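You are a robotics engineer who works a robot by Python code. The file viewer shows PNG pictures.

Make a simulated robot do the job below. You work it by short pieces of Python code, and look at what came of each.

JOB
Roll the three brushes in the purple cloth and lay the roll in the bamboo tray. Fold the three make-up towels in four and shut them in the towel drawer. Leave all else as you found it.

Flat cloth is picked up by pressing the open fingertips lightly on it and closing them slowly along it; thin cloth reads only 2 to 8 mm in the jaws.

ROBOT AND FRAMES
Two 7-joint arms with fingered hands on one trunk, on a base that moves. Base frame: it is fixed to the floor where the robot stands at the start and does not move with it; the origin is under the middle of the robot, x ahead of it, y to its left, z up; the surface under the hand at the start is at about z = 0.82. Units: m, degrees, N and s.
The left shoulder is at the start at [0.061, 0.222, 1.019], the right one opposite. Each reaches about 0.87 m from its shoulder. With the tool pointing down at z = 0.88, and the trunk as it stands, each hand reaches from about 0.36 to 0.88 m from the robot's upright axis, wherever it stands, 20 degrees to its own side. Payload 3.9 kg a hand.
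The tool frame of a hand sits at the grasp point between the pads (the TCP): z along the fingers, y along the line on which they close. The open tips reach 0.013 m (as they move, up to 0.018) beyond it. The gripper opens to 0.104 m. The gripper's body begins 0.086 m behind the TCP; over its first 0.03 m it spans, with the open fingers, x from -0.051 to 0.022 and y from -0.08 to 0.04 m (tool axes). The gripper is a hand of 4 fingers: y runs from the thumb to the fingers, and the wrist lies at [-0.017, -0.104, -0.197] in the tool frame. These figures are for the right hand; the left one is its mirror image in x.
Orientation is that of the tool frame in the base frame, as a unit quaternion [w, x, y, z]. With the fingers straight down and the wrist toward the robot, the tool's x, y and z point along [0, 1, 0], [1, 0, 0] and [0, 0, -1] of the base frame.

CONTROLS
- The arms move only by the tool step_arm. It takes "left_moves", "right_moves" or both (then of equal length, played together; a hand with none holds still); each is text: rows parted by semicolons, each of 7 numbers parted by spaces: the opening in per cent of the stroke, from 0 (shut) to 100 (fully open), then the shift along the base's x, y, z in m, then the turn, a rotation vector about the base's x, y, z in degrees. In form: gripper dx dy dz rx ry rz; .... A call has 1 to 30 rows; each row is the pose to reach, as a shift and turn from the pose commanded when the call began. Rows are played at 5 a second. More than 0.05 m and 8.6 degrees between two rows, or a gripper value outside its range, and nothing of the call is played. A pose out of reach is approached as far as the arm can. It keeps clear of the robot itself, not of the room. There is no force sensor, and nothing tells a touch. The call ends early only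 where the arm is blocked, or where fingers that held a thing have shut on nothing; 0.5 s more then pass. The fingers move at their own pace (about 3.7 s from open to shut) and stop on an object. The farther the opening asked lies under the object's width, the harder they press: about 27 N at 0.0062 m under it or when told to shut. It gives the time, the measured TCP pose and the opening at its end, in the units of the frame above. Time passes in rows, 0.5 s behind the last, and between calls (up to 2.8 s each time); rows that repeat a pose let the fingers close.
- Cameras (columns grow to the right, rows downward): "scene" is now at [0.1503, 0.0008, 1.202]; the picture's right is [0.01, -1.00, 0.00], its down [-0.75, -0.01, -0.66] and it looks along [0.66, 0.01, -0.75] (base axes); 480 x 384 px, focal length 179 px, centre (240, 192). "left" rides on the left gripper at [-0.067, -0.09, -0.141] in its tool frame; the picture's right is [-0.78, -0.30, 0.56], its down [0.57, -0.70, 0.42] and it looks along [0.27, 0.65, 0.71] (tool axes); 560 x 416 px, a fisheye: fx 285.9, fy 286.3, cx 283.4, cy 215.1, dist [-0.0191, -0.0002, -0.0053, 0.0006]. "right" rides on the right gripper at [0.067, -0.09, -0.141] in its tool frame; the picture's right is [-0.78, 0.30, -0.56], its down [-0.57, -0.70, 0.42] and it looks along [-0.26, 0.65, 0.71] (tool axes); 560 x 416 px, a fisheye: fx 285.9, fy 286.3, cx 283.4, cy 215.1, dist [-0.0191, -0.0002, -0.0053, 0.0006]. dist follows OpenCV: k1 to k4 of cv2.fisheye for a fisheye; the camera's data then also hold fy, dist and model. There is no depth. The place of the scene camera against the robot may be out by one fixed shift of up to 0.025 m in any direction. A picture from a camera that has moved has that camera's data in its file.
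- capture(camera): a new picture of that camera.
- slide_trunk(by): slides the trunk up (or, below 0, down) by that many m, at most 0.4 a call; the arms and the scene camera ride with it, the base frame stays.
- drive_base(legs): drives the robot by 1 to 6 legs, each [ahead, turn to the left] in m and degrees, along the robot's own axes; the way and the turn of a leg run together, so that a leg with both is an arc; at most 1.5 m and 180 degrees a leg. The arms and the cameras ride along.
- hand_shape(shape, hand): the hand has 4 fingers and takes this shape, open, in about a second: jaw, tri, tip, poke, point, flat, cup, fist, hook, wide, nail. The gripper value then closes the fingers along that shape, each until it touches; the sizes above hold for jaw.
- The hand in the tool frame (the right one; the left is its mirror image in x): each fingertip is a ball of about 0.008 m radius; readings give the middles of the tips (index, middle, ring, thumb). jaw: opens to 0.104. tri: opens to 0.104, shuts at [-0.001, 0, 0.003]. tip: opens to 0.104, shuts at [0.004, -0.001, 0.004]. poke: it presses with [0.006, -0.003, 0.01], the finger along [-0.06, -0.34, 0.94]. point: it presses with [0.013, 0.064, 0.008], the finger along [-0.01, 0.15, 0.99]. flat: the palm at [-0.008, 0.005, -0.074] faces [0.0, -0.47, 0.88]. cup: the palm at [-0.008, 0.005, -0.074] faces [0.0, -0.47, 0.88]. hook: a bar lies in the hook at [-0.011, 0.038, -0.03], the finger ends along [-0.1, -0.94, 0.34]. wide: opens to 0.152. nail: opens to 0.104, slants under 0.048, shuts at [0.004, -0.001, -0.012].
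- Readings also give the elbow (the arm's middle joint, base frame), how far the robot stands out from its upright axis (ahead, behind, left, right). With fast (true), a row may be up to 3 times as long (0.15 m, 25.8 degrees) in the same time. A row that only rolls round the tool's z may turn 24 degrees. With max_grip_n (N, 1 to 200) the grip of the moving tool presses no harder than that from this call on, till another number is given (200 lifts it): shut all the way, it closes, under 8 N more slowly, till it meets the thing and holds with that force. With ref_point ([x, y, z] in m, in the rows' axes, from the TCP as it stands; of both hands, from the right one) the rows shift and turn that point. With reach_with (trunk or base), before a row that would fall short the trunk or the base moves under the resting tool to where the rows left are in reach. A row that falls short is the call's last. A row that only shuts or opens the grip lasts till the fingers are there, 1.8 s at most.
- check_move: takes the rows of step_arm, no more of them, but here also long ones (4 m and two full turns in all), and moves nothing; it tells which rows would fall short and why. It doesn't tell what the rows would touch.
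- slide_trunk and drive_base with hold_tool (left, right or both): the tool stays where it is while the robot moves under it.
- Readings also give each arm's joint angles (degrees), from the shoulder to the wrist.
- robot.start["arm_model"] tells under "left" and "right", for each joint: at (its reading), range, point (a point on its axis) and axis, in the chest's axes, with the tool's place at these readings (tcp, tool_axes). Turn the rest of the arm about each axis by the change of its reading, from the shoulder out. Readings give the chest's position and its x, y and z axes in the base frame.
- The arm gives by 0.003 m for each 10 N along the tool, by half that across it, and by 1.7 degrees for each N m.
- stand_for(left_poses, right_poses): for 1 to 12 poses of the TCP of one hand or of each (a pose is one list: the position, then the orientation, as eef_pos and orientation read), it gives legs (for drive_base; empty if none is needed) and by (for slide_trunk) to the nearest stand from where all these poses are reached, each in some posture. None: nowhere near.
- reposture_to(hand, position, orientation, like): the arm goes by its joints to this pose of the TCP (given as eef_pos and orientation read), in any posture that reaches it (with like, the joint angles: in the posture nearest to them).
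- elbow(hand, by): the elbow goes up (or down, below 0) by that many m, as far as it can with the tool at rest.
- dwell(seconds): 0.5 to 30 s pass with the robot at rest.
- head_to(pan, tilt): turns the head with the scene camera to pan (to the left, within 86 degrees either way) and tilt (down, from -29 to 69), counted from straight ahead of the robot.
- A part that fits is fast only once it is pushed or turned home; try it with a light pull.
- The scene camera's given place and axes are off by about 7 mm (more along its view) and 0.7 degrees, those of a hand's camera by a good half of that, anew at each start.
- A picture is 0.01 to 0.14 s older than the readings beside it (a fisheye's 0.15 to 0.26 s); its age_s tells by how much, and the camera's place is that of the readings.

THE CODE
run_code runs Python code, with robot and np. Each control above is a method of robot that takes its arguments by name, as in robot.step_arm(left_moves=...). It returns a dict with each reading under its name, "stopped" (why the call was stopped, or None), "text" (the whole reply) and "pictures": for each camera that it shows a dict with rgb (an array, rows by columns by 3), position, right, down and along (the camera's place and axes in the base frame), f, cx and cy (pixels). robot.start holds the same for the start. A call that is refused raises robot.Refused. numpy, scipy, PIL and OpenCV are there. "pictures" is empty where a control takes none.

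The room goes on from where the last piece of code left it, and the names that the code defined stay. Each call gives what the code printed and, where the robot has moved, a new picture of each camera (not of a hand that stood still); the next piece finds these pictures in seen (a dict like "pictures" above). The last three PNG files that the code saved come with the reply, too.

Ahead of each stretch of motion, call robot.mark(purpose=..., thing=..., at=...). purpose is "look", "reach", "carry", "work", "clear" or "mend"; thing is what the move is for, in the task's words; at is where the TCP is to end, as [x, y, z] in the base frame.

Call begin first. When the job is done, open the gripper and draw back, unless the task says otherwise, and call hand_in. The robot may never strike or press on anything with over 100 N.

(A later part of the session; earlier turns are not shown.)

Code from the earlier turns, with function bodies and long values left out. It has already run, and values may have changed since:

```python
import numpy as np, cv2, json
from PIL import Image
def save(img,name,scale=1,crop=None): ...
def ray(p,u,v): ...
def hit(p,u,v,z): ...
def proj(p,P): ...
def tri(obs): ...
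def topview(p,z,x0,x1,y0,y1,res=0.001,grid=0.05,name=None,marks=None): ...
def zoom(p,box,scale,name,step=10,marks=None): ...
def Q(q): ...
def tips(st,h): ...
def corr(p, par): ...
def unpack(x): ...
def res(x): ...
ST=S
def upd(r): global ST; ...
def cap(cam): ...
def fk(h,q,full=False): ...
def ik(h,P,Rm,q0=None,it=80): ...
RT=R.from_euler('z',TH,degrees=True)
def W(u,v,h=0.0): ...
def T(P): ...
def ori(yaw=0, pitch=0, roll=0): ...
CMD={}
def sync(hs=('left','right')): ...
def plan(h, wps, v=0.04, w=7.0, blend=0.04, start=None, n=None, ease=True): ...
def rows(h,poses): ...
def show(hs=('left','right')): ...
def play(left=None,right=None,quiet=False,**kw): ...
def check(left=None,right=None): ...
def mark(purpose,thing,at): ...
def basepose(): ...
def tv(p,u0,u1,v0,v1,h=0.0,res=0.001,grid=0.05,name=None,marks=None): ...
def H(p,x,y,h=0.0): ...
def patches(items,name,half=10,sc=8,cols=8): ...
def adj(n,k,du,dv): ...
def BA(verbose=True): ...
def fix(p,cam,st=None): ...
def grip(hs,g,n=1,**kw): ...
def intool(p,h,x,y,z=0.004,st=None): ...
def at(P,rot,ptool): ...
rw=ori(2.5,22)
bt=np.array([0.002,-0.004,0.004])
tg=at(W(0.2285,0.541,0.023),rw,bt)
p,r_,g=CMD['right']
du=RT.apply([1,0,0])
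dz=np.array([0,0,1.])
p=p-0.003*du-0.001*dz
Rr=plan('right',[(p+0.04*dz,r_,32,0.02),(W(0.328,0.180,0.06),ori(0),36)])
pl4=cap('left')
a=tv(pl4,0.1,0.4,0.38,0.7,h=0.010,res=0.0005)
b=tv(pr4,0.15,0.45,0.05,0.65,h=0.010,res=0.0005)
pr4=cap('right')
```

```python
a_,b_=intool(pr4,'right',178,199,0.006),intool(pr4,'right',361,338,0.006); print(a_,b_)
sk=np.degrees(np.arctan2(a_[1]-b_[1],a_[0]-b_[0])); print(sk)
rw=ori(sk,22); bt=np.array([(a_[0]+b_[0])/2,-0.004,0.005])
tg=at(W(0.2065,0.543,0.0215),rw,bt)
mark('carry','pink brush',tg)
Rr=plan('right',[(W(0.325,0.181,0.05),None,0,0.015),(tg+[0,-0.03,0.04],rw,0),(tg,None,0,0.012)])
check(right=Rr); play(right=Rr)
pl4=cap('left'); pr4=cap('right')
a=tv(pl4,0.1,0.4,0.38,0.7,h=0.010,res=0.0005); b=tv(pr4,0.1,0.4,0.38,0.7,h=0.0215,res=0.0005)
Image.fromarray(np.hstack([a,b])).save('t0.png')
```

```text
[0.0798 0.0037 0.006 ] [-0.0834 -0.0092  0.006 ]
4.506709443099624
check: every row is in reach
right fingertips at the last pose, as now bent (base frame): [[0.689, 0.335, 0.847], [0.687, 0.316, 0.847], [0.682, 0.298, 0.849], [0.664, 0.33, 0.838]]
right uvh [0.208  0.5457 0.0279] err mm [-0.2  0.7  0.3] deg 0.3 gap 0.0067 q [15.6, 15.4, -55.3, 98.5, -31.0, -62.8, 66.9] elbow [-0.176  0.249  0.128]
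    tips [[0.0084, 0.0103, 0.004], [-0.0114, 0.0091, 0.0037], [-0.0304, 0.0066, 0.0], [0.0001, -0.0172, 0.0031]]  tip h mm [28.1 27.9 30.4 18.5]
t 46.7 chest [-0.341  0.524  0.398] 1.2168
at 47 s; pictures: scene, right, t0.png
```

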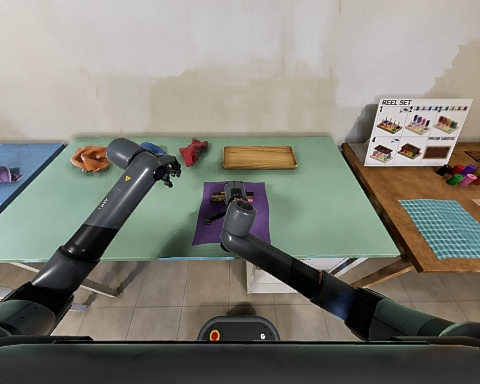

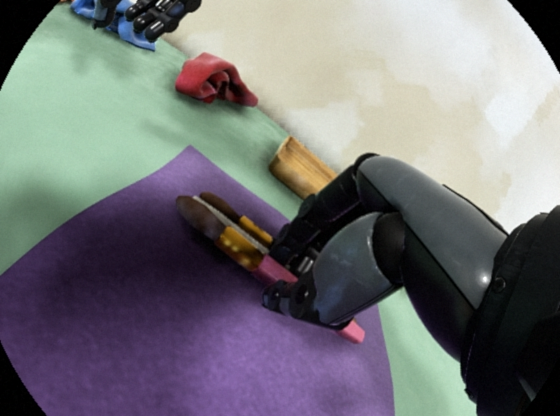

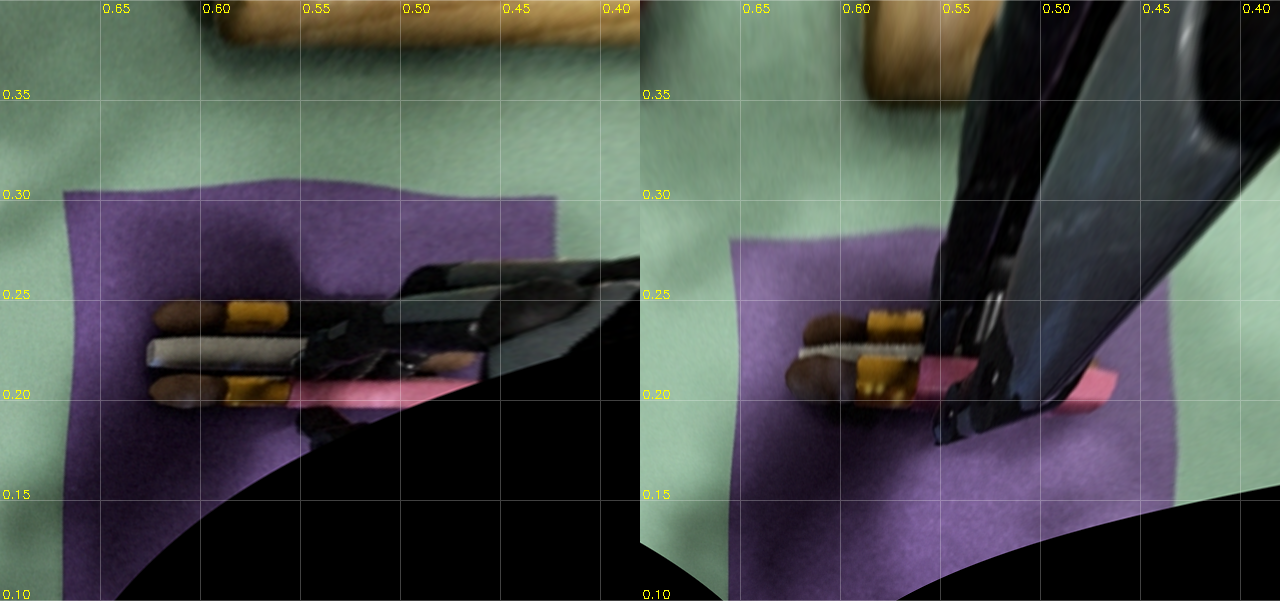

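```python
p,r_,g=CMD['right']
play(right=[(p,r_,14),(p+0.001*dz,r_,20),(p+0.002*dz,r_,25)],quiet=True)
mark('reach','far edge of the purple cloth',W(0.292,0.43,0.06))
Rr=plan('right',[(p+0.04*dz,r_,32,0.02),(W(0.292,0.425,0.06),ori(0),32)])
L=plan('left',[(W(0.292,0.665,0.06),ori(0),32)],n=len(Rr))
check(left=L,right=Rr); play(left=L,right=Rr)
pl4=cap('left'); pr4=cap('right')
a=tv(pl4,0.1,0.4,0.38,0.72,h=0.002,res=0.0005); b=tv(pr4,0.1,0.4,0.38,0.72,h=0.002,res=0.0005)
Image.fromarray(np.hstack([a,b])).save('t0.png')
save(np.hstack([pl4['rgb'],pr4['rgb']]),'a.png',1.6)
```

```text
check: every row is in reach
left fingertips at the last pose, as now bent (base frame): [[0.806, 0.419, 0.875], [0.809, 0.438, 0.875], [0.812, 0.459, 0.879], [0.755, 0.436, 0.876]]
right fingertips at the last pose, as now bent (base frame): [[0.763, 0.201, 0.875], [0.76, 0.182, 0.875], [0.757, 0.162, 0.879], [0.719, 0.2, 0.876]]
left uvh [0.2921 0.6645 0.06  ] err mm [ 0.1 -0.5  0. ] deg 0.3 gap 0.0342 q [24.7, 22.3, -28.1, 97.3, 9.9, -77.1, 37.8] elbow [-0.113  0.828  0.163]
    tips [[-0.0094, 0.0255, 0.0036], [0.0115, 0.0249, 0.0039], [0.0317, 0.0247, 0.0003], [0.0004, -0.0255, 0.003]]  tip h mm [56.3 56.1 59.7 57.1]
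right uvh [0.2917 0.4254 0.0604] err mm [-0.3  0.4  0.4] deg 0.4 gap 0.0319 q [29.7, 19.8, -35.4, 93.9, 8.9, -76.9, 43.9] elbow [-0.101  0.23   0.17 ]
    tips [[0.0095, 0.0242, 0.0037], [-0.0102, 0.0243, 0.0041], [-0.0321, 0.0246, 0.0009], [0.0, -0.0256, 0.003]]  tip h mm [56.8 56.3 59.4 57.3]
t 50.4 chest [-0.341  0.524  0.398] 1.2167
at 50 s; pictures: scene, right, left, t0.png, a.png
```

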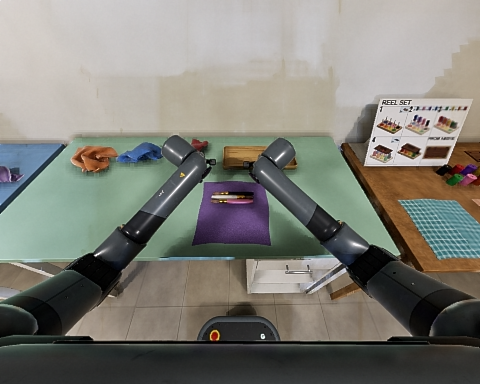

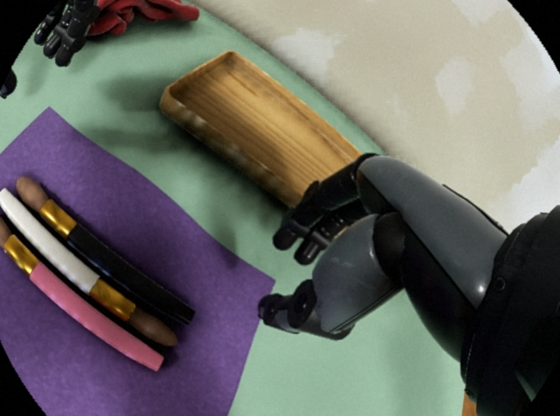

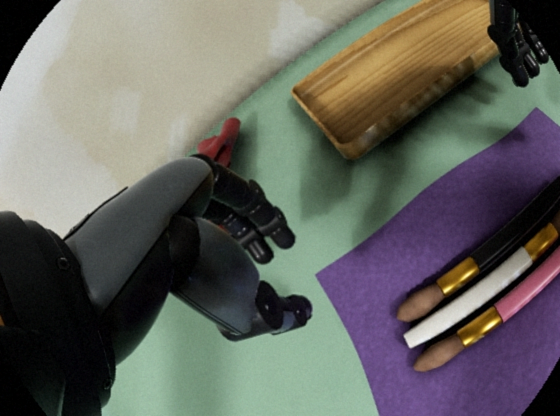

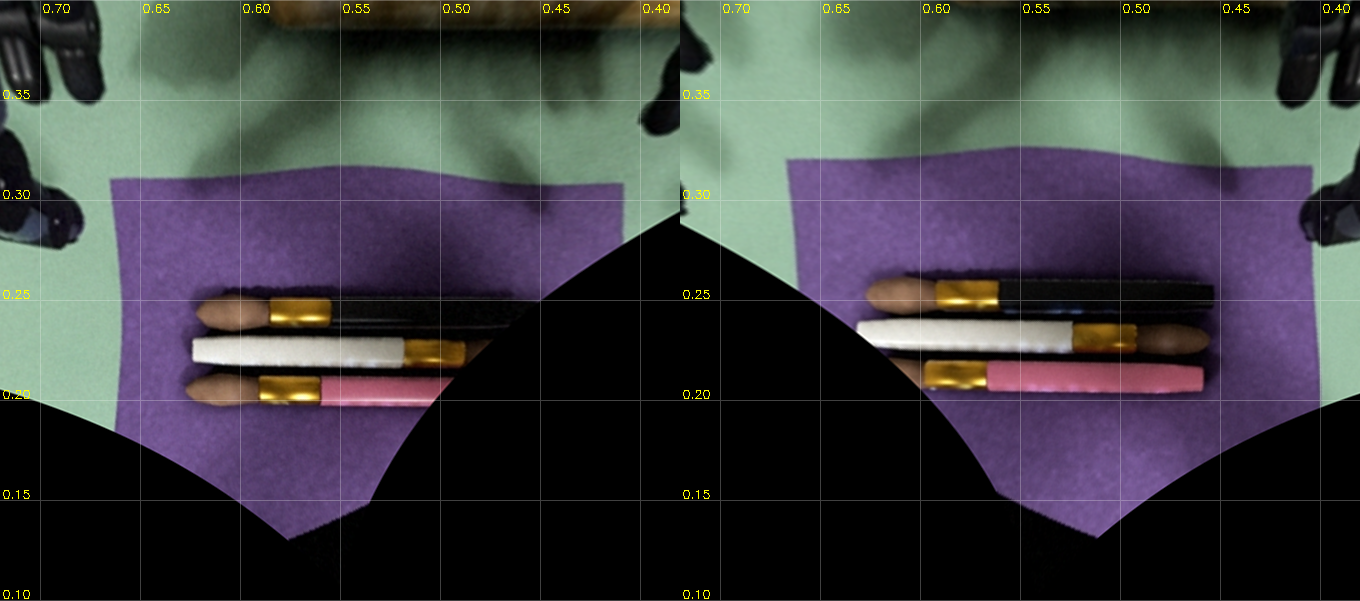

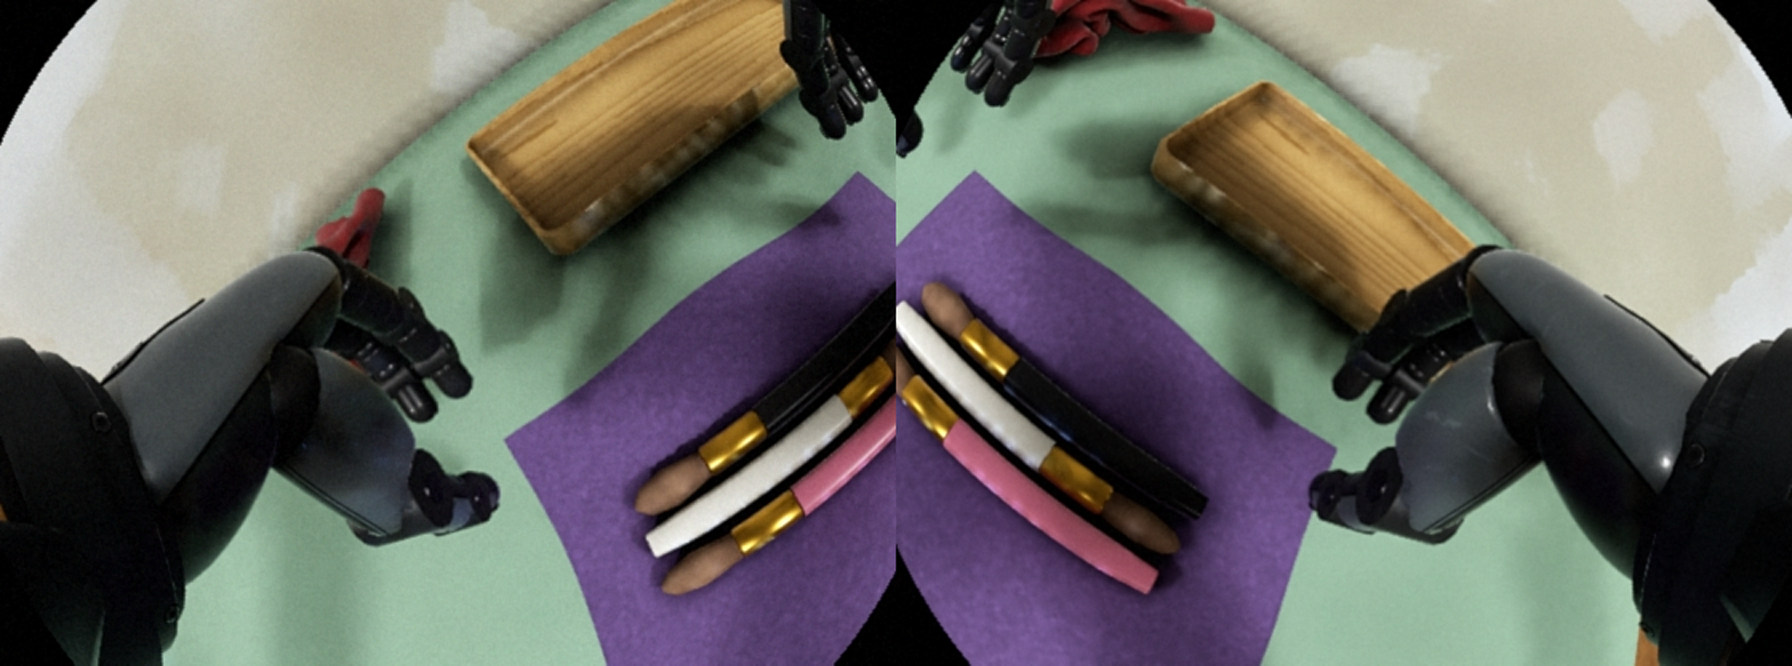

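```python
def err(h): return T(ST[h+'_eef_pos'])-T(CMD[h][0])
mark('reach','far edge of the purple cloth',W(0.294,0.426,0.02))
L=plan('left',[(W(0.2885,0.643,0.03),None,25),(W(0.2885,0.643,0.015),None,25,0.008)],v=0.02)
Rr=plan('right',[(W(0.2945,0.426,0.033),None,25),(W(0.2945,0.426,0.019),None,25,0.008)],v=0.02)
play(left=L,right=Rr)
pl4=cap('left'); pr4=cap('right')
save(np.hstack([pl4['rgb'][100:400,150:500],pr4['rgb'][100:400,60:410]]),'a.png',2.5)
```

```text
left uvh [0.2891 0.6425 0.0147] err mm [ 0.6 -0.5 -0.3] deg 0.3 gap 0.0265 q [23.2, 19.5, -31.8, 91.9, 5.7, -71.4, 40.6] elbow [-0.121  0.814  0.154]
    tips [[-0.0098, 0.0221, 0.0043], [0.011, 0.0189, 0.0036], [0.0304, 0.0213, 0.0001], [0.0004, -0.0215, 0.0032]]  tip h mm [10.3 11.1 14.6 11.6]
right uvh [0.2942 0.4267 0.0192] err mm [-0.3  0.7  0.2] deg 0.4 gap 0.0244 q [28.1, 18.8, -37.2, 88.8, 6.7, -70.9, 44.9] elbow [-0.109  0.235  0.164]
    tips [[0.0099, 0.0211, 0.0039], [-0.0109, 0.0208, 0.0033], [-0.0311, 0.0209, -0.0006], [-0.0003, -0.0218, 0.0034]]  tip h mm [15.4 15.9 19.7 15.7]
t 51.8 chest [-0.341  0.524  0.398] 1.2167
at 52 s; pictures: scene, right, left, a.png
```

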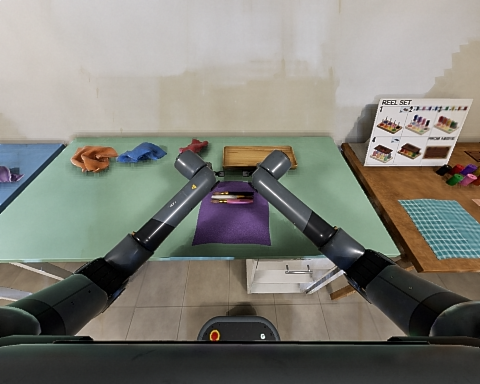

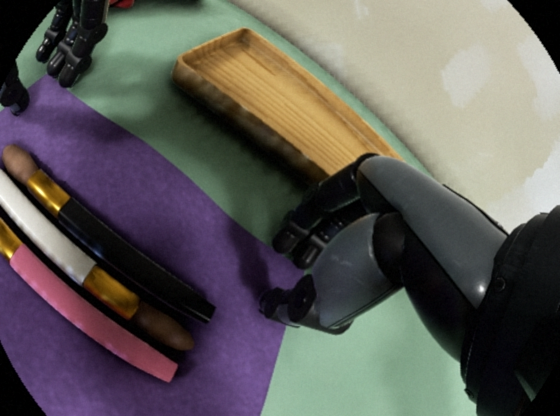

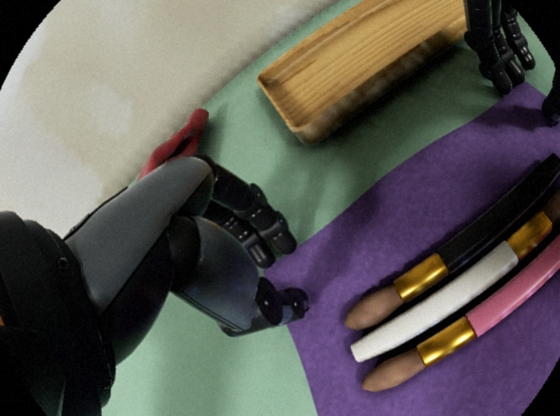

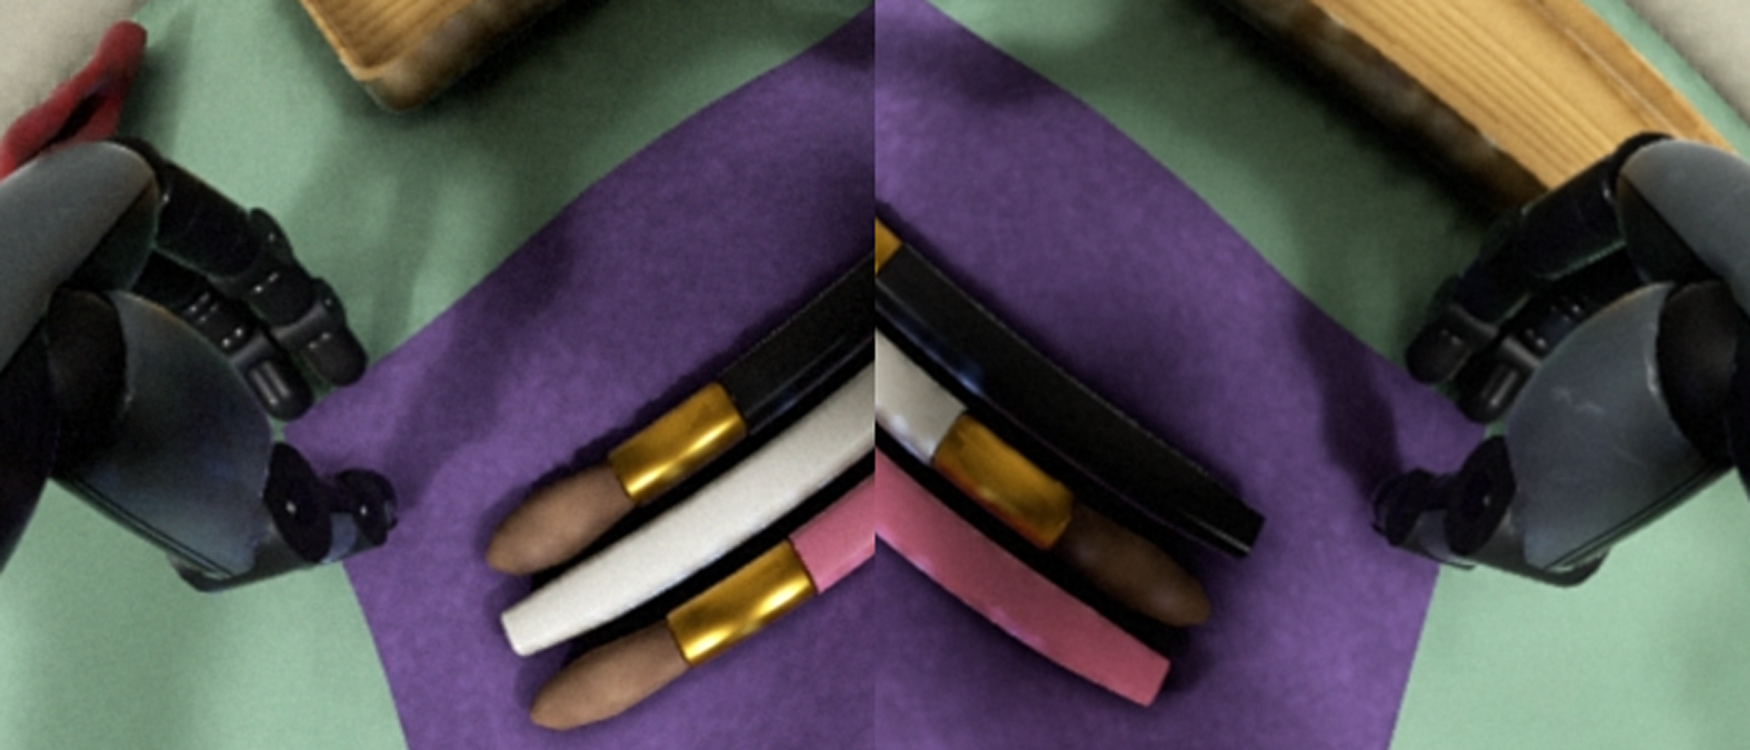

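```python
def touch(hs,want=0.0015,step=0.003,maxn=6):
    for i in range(maxn):
        D={}
        for h in hs:
            e=err(h)[2]; p,r_,g=CMD[h]
            if e<0.0007: D[h]=[(p-step*dz,r_,g)]
            elif e<want-0.0007 or e>want+0.002: D[h]=[(p-(want-e)*dz,r_,g)]
        if not D: break
        play(quiet=True,**D)
        print({h:(round(T(ST[h+'_eef_pos'])[2]*1000,1),round(err(h)[2]*1000,1)) for h in hs})
touch(('left','right'),step=0.0035)
show()
```

```text
{'left': (np.float64(12.8), np.float64(1.3)), 'right': (np.float64(18.3), np.float64(2.8))}
left uvh [0.2882 0.6424 0.0128] err mm [-0.3 -0.6  1.3] deg 0.2 gap 0.0267 q [23.0, 19.4, -31.9, 91.8, 5.4, -71.0, 40.7] elbow [-0.122  0.814  0.153]
    tips [[-0.0098, 0.0221, 0.0043], [0.011, 0.0189, 0.0036], [0.0304, 0.0213, 0.0001], [0.0004, -0.0215, 0.0032]]  tip h mm [ 8.5  9.2 12.7  9.6]
right uvh [0.2943 0.4267 0.0183] err mm [-0.2  0.7  2.8] deg 0.5 gap 0.0265 q [28.1, 18.7, -37.2, 88.4, 6.7, -70.6, 45.0] elbow [-0.109  0.235  0.164]
    tips [[0.0099, 0.0211, 0.0039], [-0.0109, 0.0208, 0.0033], [-0.0311, 0.0209, -0.0006], [-0.0002, -0.0206, 0.0027]]  tip h mm [14.6 15.  18.8 15.5]
t 52.5 chest [-0.341  0.524  0.398] 1.2169
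at 52 s; pictures: scene
```

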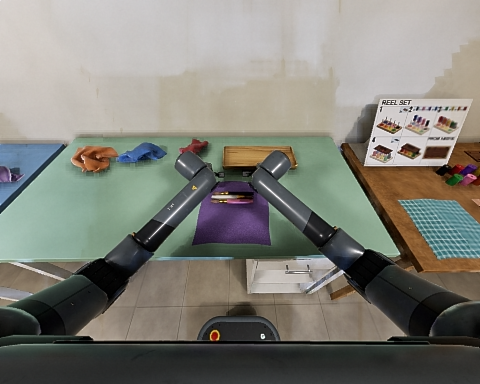

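```python
def closerows(h,shift,g1=0,n=7,dzz=0.0,hold=2):
    p,r_,g=CMD[h]; y=r_.apply([0,1,0]); y[2]=0; y/=np.linalg.norm(y)
    out=[(p+(y*shift+dz*dzz)*(i/n),r_,g+(g1-g)*i/n) for i in range(1,n+1)]
    return out+[out[-1]]*hold
mark('work','far edge of the purple cloth',W(0.283,0.426,0.03))
play(left=closerows('left',-0.010),right=closerows('right',-0.010,dzz=0.001),max_grip_n=20)
def both(name='a.png',sc=2.5):
    global pl4,pr4
    pl4=cap('left'); pr4=cap('right')
    save(np.hstack([pl4['rgb'][100:400,150:500],pr4['rgb'][100:400,60:410]]),name,sc)
both()
```

```text
left uvh [0.2785 0.6425 0.0135] err mm [-0.  -0.5  2. ] deg 0.2 gap 0.0 q [21.4, 19.7, -32.0, 94.1, 4.8, -71.8, 41.0] elbow [-0.129  0.817  0.15 ]
    tips [[-0.0066, 0.006, 0.0048], [0.0105, 0.0042, 0.0048], [0.0291, -0.0001, 0.0009], [0.0003, -0.005, 0.0043]]  tip h mm [ 8.7  8.7 12.7  9.2]
right uvh [0.2843 0.4263 0.0188] err mm [-0.2  0.3  2.3] deg 0.3 gap 0.0 q [26.8, 19.0, -37.5, 90.7, 5.8, -72.0, 45.2] elbow [-0.114  0.232  0.161]
    tips [[0.0067, 0.0061, 0.0051], [-0.0101, 0.002, 0.0051], [-0.0291, 0.0014, 0.0022], [-0.0004, -0.005, 0.0041]]  tip h mm [13.7 13.7 16.7 14.7]
t 54.8 chest [-0.341  0.524  0.398] 1.2169
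at 55 s; pictures: scene, right, left, a.png
```

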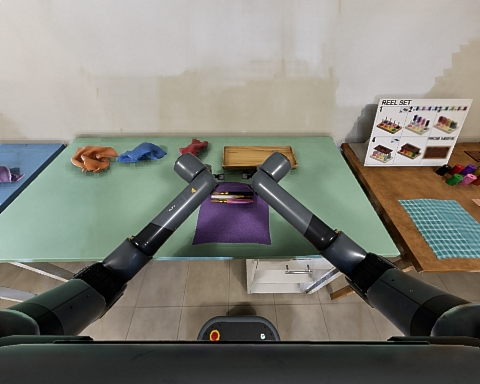

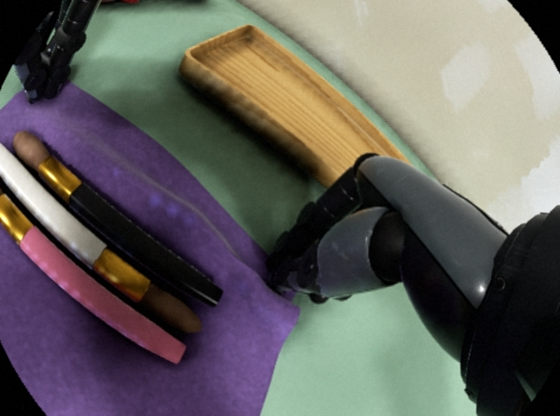

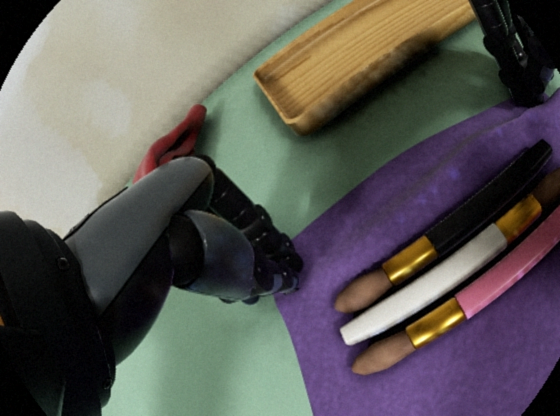

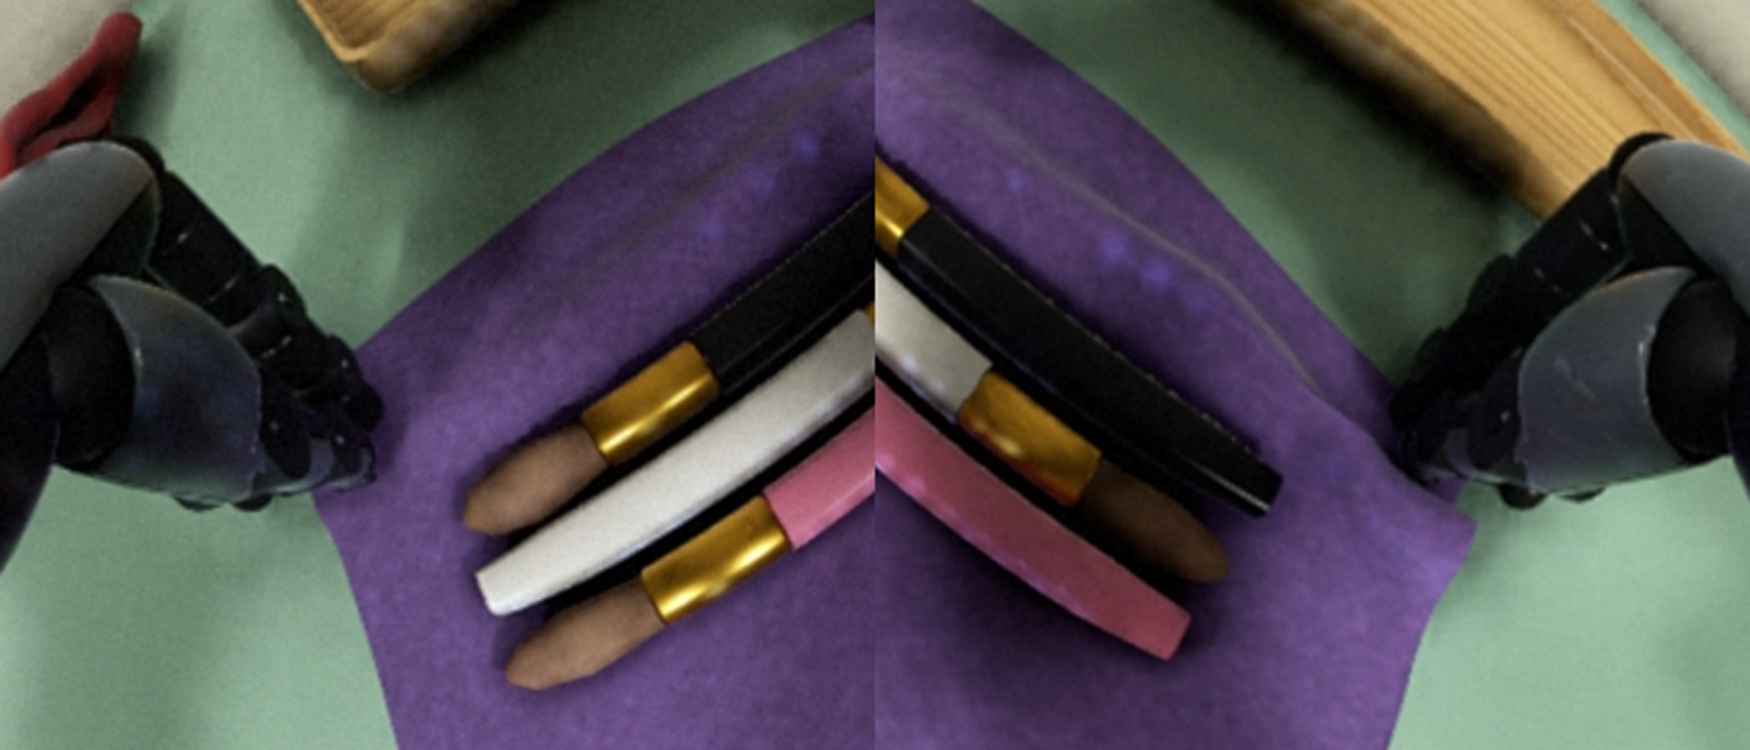

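```python
a=tv(pl4,0.17,0.35,0.38,0.70,h=0.002,res=0.0004,grid=0.02); b=tv(pr4,0.17,0.35,0.38,0.70,h=0.002,res=0.0004,grid=0.02)
Image.fromarray(np.hstack([a,b])).save('t0.png')
def bright(p,g=0.6):
    q=dict(p); q['rgb']=(255*(p['rgb']/255.)**g).astype(np.uint8); return q
zoom(bright(pr4),(150,170,380,370),6,'a.png',step=20,marks=proj(pr4,tips(ST,'right')))
ia=zoom(bright(pl4),(440,40,560,160),7,None,step=20); ib=zoom(bright(pr4),(0,30,120,150),7,None,step=20)
Image.fromarray(np.hstack([ia,ib])).save('b.png')
```

```text
at 55 s; pictures: t0.png, a.png, b.png
```

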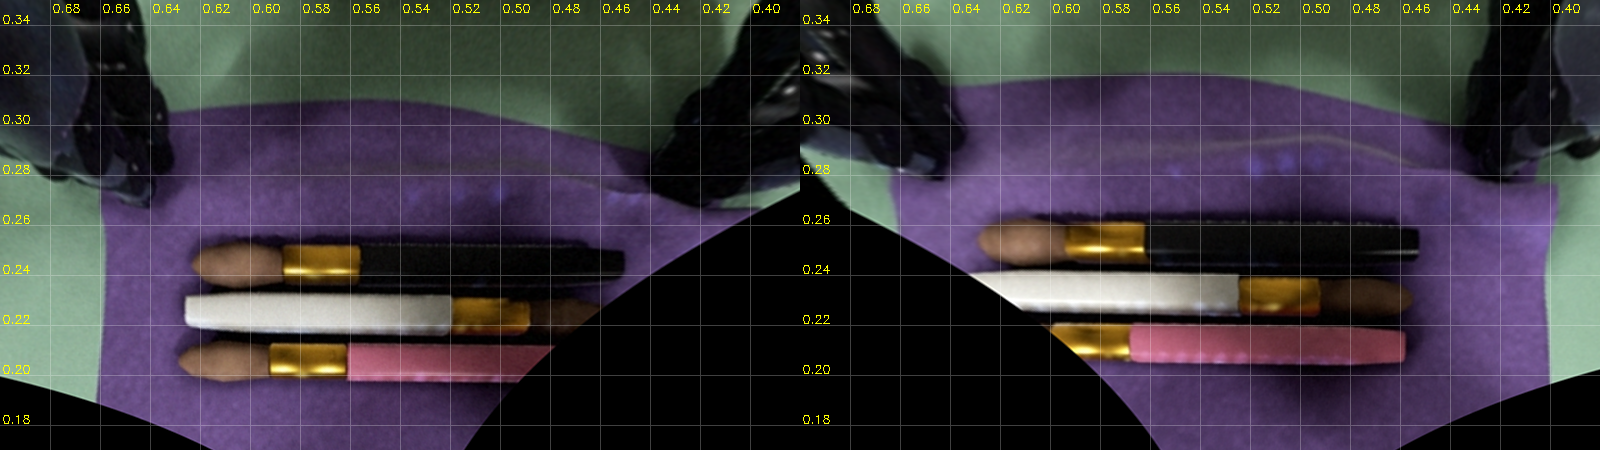

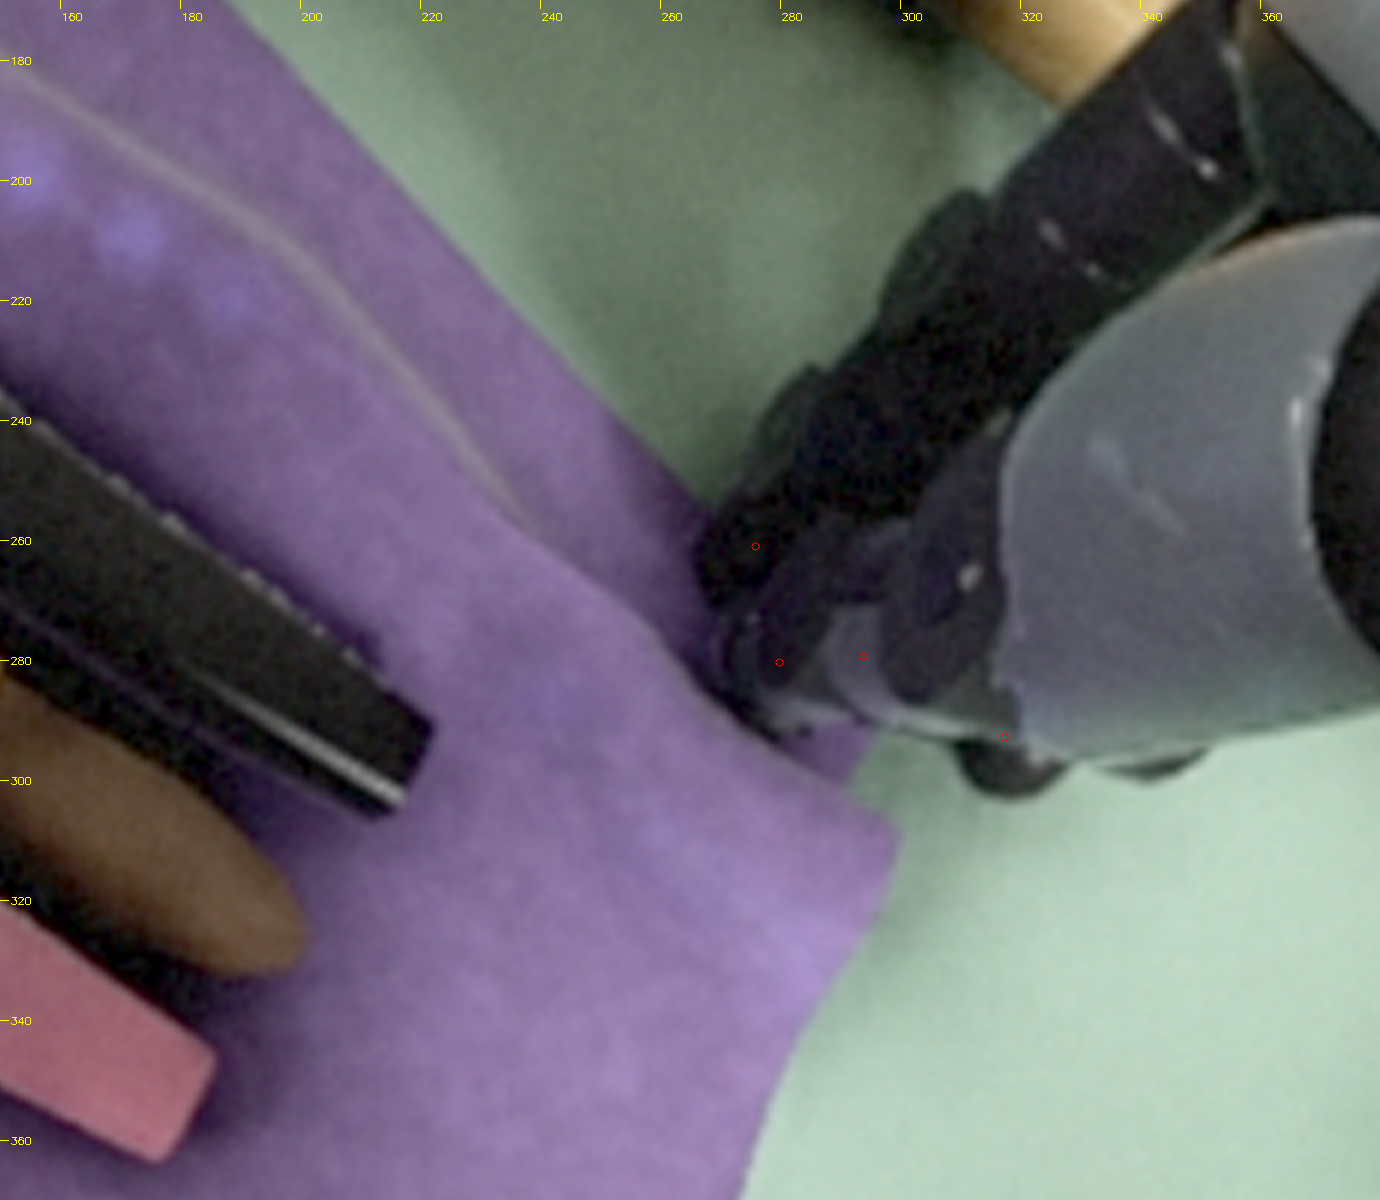

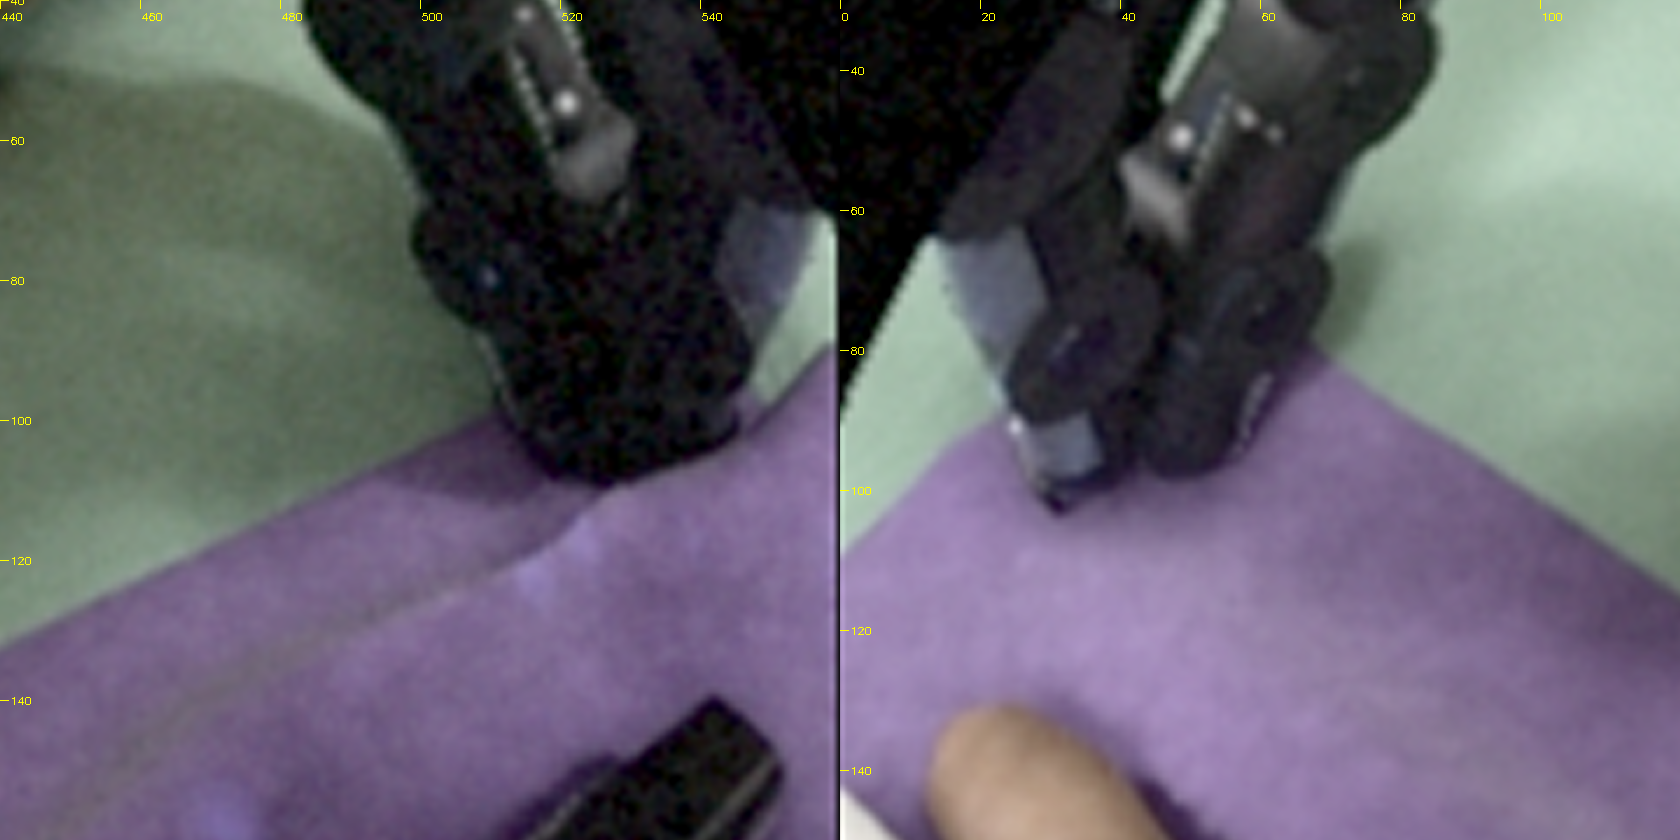

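```python
mark('mend','far edge of the purple cloth',W(0.285,0.426,0.032))
L=plan('left',[(W(0.2785,0.643,0.024),None,0,0.008),(W(0.278,0.645,0.030),ori(0,0.7),41)])
Rr=plan('right',[(W(0.2845,0.426,0.030),None,0,0.008),(W(0.283,0.426,0.036),ori(0,0.7),41)])
play(left=L+[L[-1]]*2,right=Rr+[Rr[-1]]*2)
both()
a=tv(pl4,0.17,0.35,0.38,0.70,h=0.002,res=0.0004,grid=0.02); b=tv(pr4,0.17,0.35,0.38,0.70,h=0.002,res=0.0004,grid=0.02)
Image.fromarray(np.hstack([a,b])).save('t0.png')
```

```text
left uvh [0.2783 0.6443 0.0297] err mm [ 0.3 -0.7 -0.3] deg 0.2 gap 0.0399 q [21.3, 20.2, -31.2, 96.7, 4.7, -73.5, 40.7] elbow [-0.13  0.82  0.15]
    tips [[-0.009, 0.0286, 0.0037], [0.0112, 0.028, 0.0037], [0.0326, 0.0286, -0.0008], [-0.0001, -0.0298, 0.0027]]  tip h mm [26.4 26.4 30.9 26.5]
right uvh [0.282 0.426 0.036] err mm [-1. -0. -0.] deg 0.3 gap 0.0407 q [26.7, 19.5, -36.5, 93.7, 6.4, -74.2, 44.7] elbow [-0.115  0.23   0.161]
    tips [[0.0085, 0.0289, 0.0049], [-0.0115, 0.0289, 0.0039], [-0.0327, 0.0298, -0.0005], [-0.0004, -0.0299, 0.0026]]  tip h mm [31.4 32.3 36.6 33.2]
t 57.6 chest [-0.341  0.523  0.398] 1.2167
at 58 s; pictures: scene, right, left, a.png, t0.png
```

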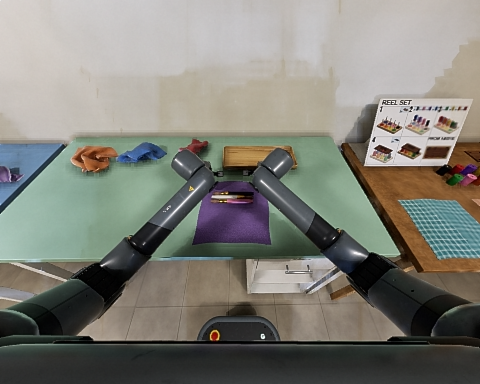

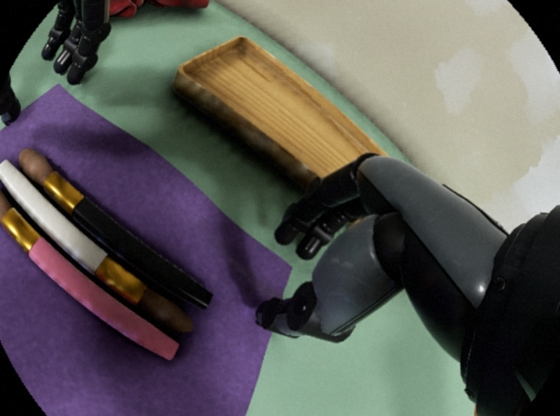

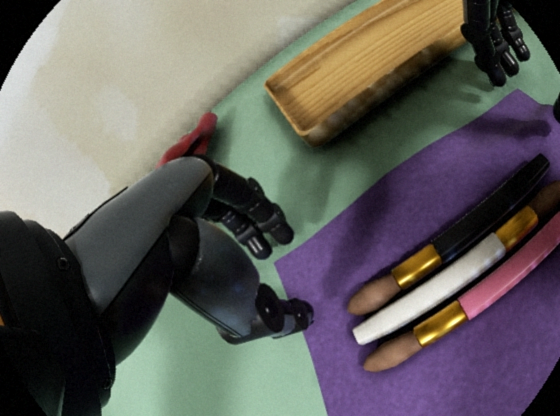

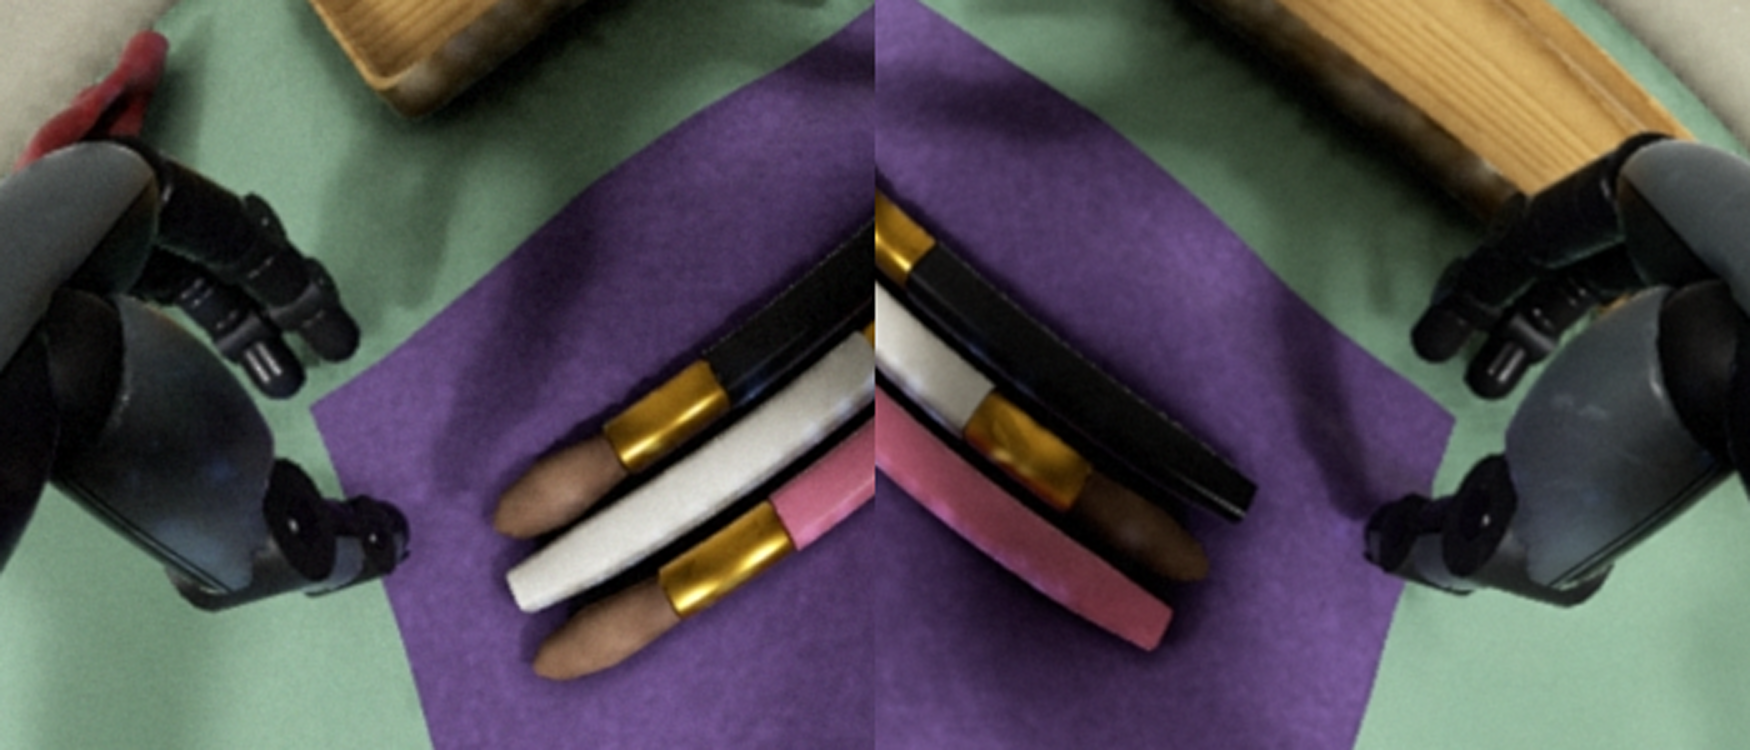

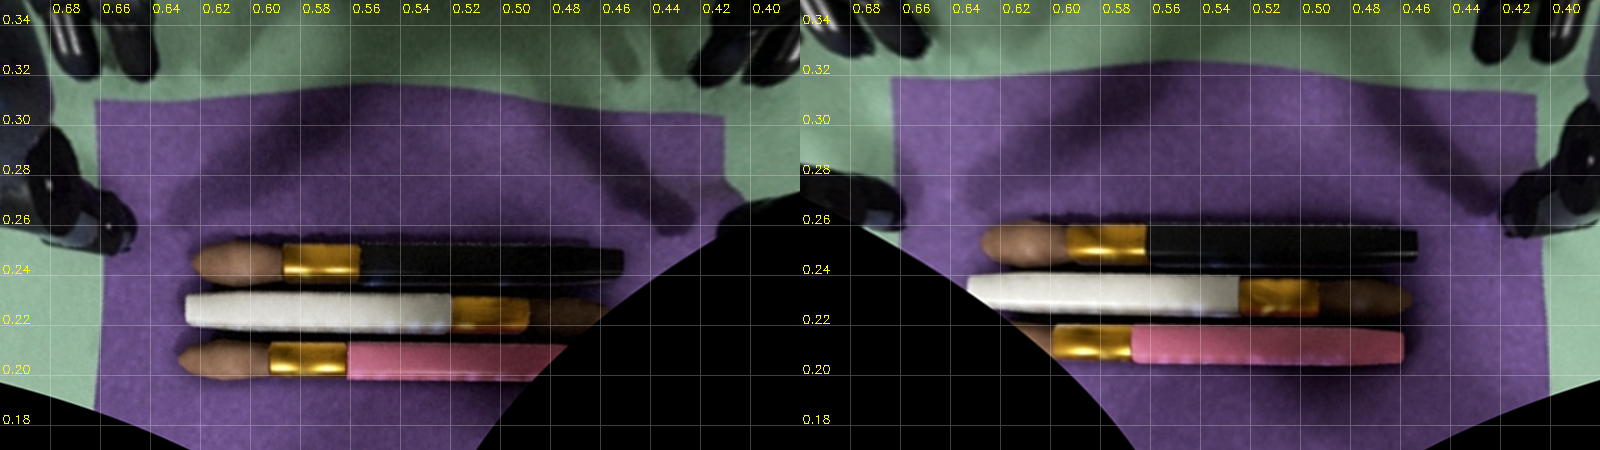

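```python
mark('work','far edge of the purple cloth',W(0.26,0.426,0.018))
L=plan('left',[(W(0.2765,0.642,0.0105),None,41)],v=0.008)
Rr=plan('right',[(W(0.2785,0.428,0.016),None,41)],v=0.008)
play(left=L,right=Rr)
play(left=closerows('left',-0.020,n=10),right=closerows('right',-0.020,n=10),max_grip_n=20)
both()
```

```text
left uvh [0.2764 0.6413 0.013 ] err mm [-0.1 -0.7  2.5] deg 0.2 gap 0.0401 q [20.5, 19.6, -32.1, 94.8, 3.5, -71.1, 41.3] elbow [-0.135  0.817  0.148]
    tips [[-0.009, 0.0286, 0.0037], [0.0112, 0.028, 0.0037], [0.0326, 0.0286, -0.0008], [-0.0007, -0.029, 0.0033]]  tip h mm [ 9.7  9.8 14.3  9.3]
right uvh [0.278  0.4285 0.018 ] err mm [-0.5  0.5  2. ] deg 0.4 gap 0.0412 q [25.5, 19.0, -37.5, 92.1, 5.0, -71.9, 45.4] elbow [-0.12   0.232  0.157]
    tips [[0.0085, 0.0289, 0.0049], [-0.0115, 0.0289, 0.0039], [-0.0327, 0.0298, -0.0005], [-0.0011, -0.0301, 0.0028]]  tip h mm [13.3 14.2 18.5 15. ]
t 59.0 chest [-0.342  0.524  0.398] 1.217
left uvh [0.2565 0.6415 0.0117] err mm [ 0.  -0.5  1.2] deg 0.4 gap 0.0048 q [17.5, 21.0, -33.2, 99.3, 2.4, -72.1, 42.7] elbow [-0.149  0.826  0.143]
    tips [[-0.0081, 0.0096, 0.0035], [0.0102, 0.0098, 0.0029], [0.0303, 0.0057, -0.0007], [-0.0002, 0.001, -0.001]]  tip h mm [ 8.4  9.  12.5 12.7]
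right uvh [0.2583 0.4286 0.0168] err mm [-0.2  0.6  0.8] deg 0.3 gap 0.0048 q [22.3, 19.7, -37.9, 96.5, 3.4, -73.3, 46.1] elbow [-0.136  0.226  0.15 ]
    tips [[0.0068, 0.0083, 0.0024], [-0.0113, 0.01, 0.0032], [-0.0304, 0.0064, -0.0003], [-0.0002, 0.0012, -0.0015]]  tip h mm [14.5 13.6 17.  18.3]
t 61.7 chest [-0.341  0.523  0.398] 1.2167
at 63 s; pictures: scene, right, left, a.png
```

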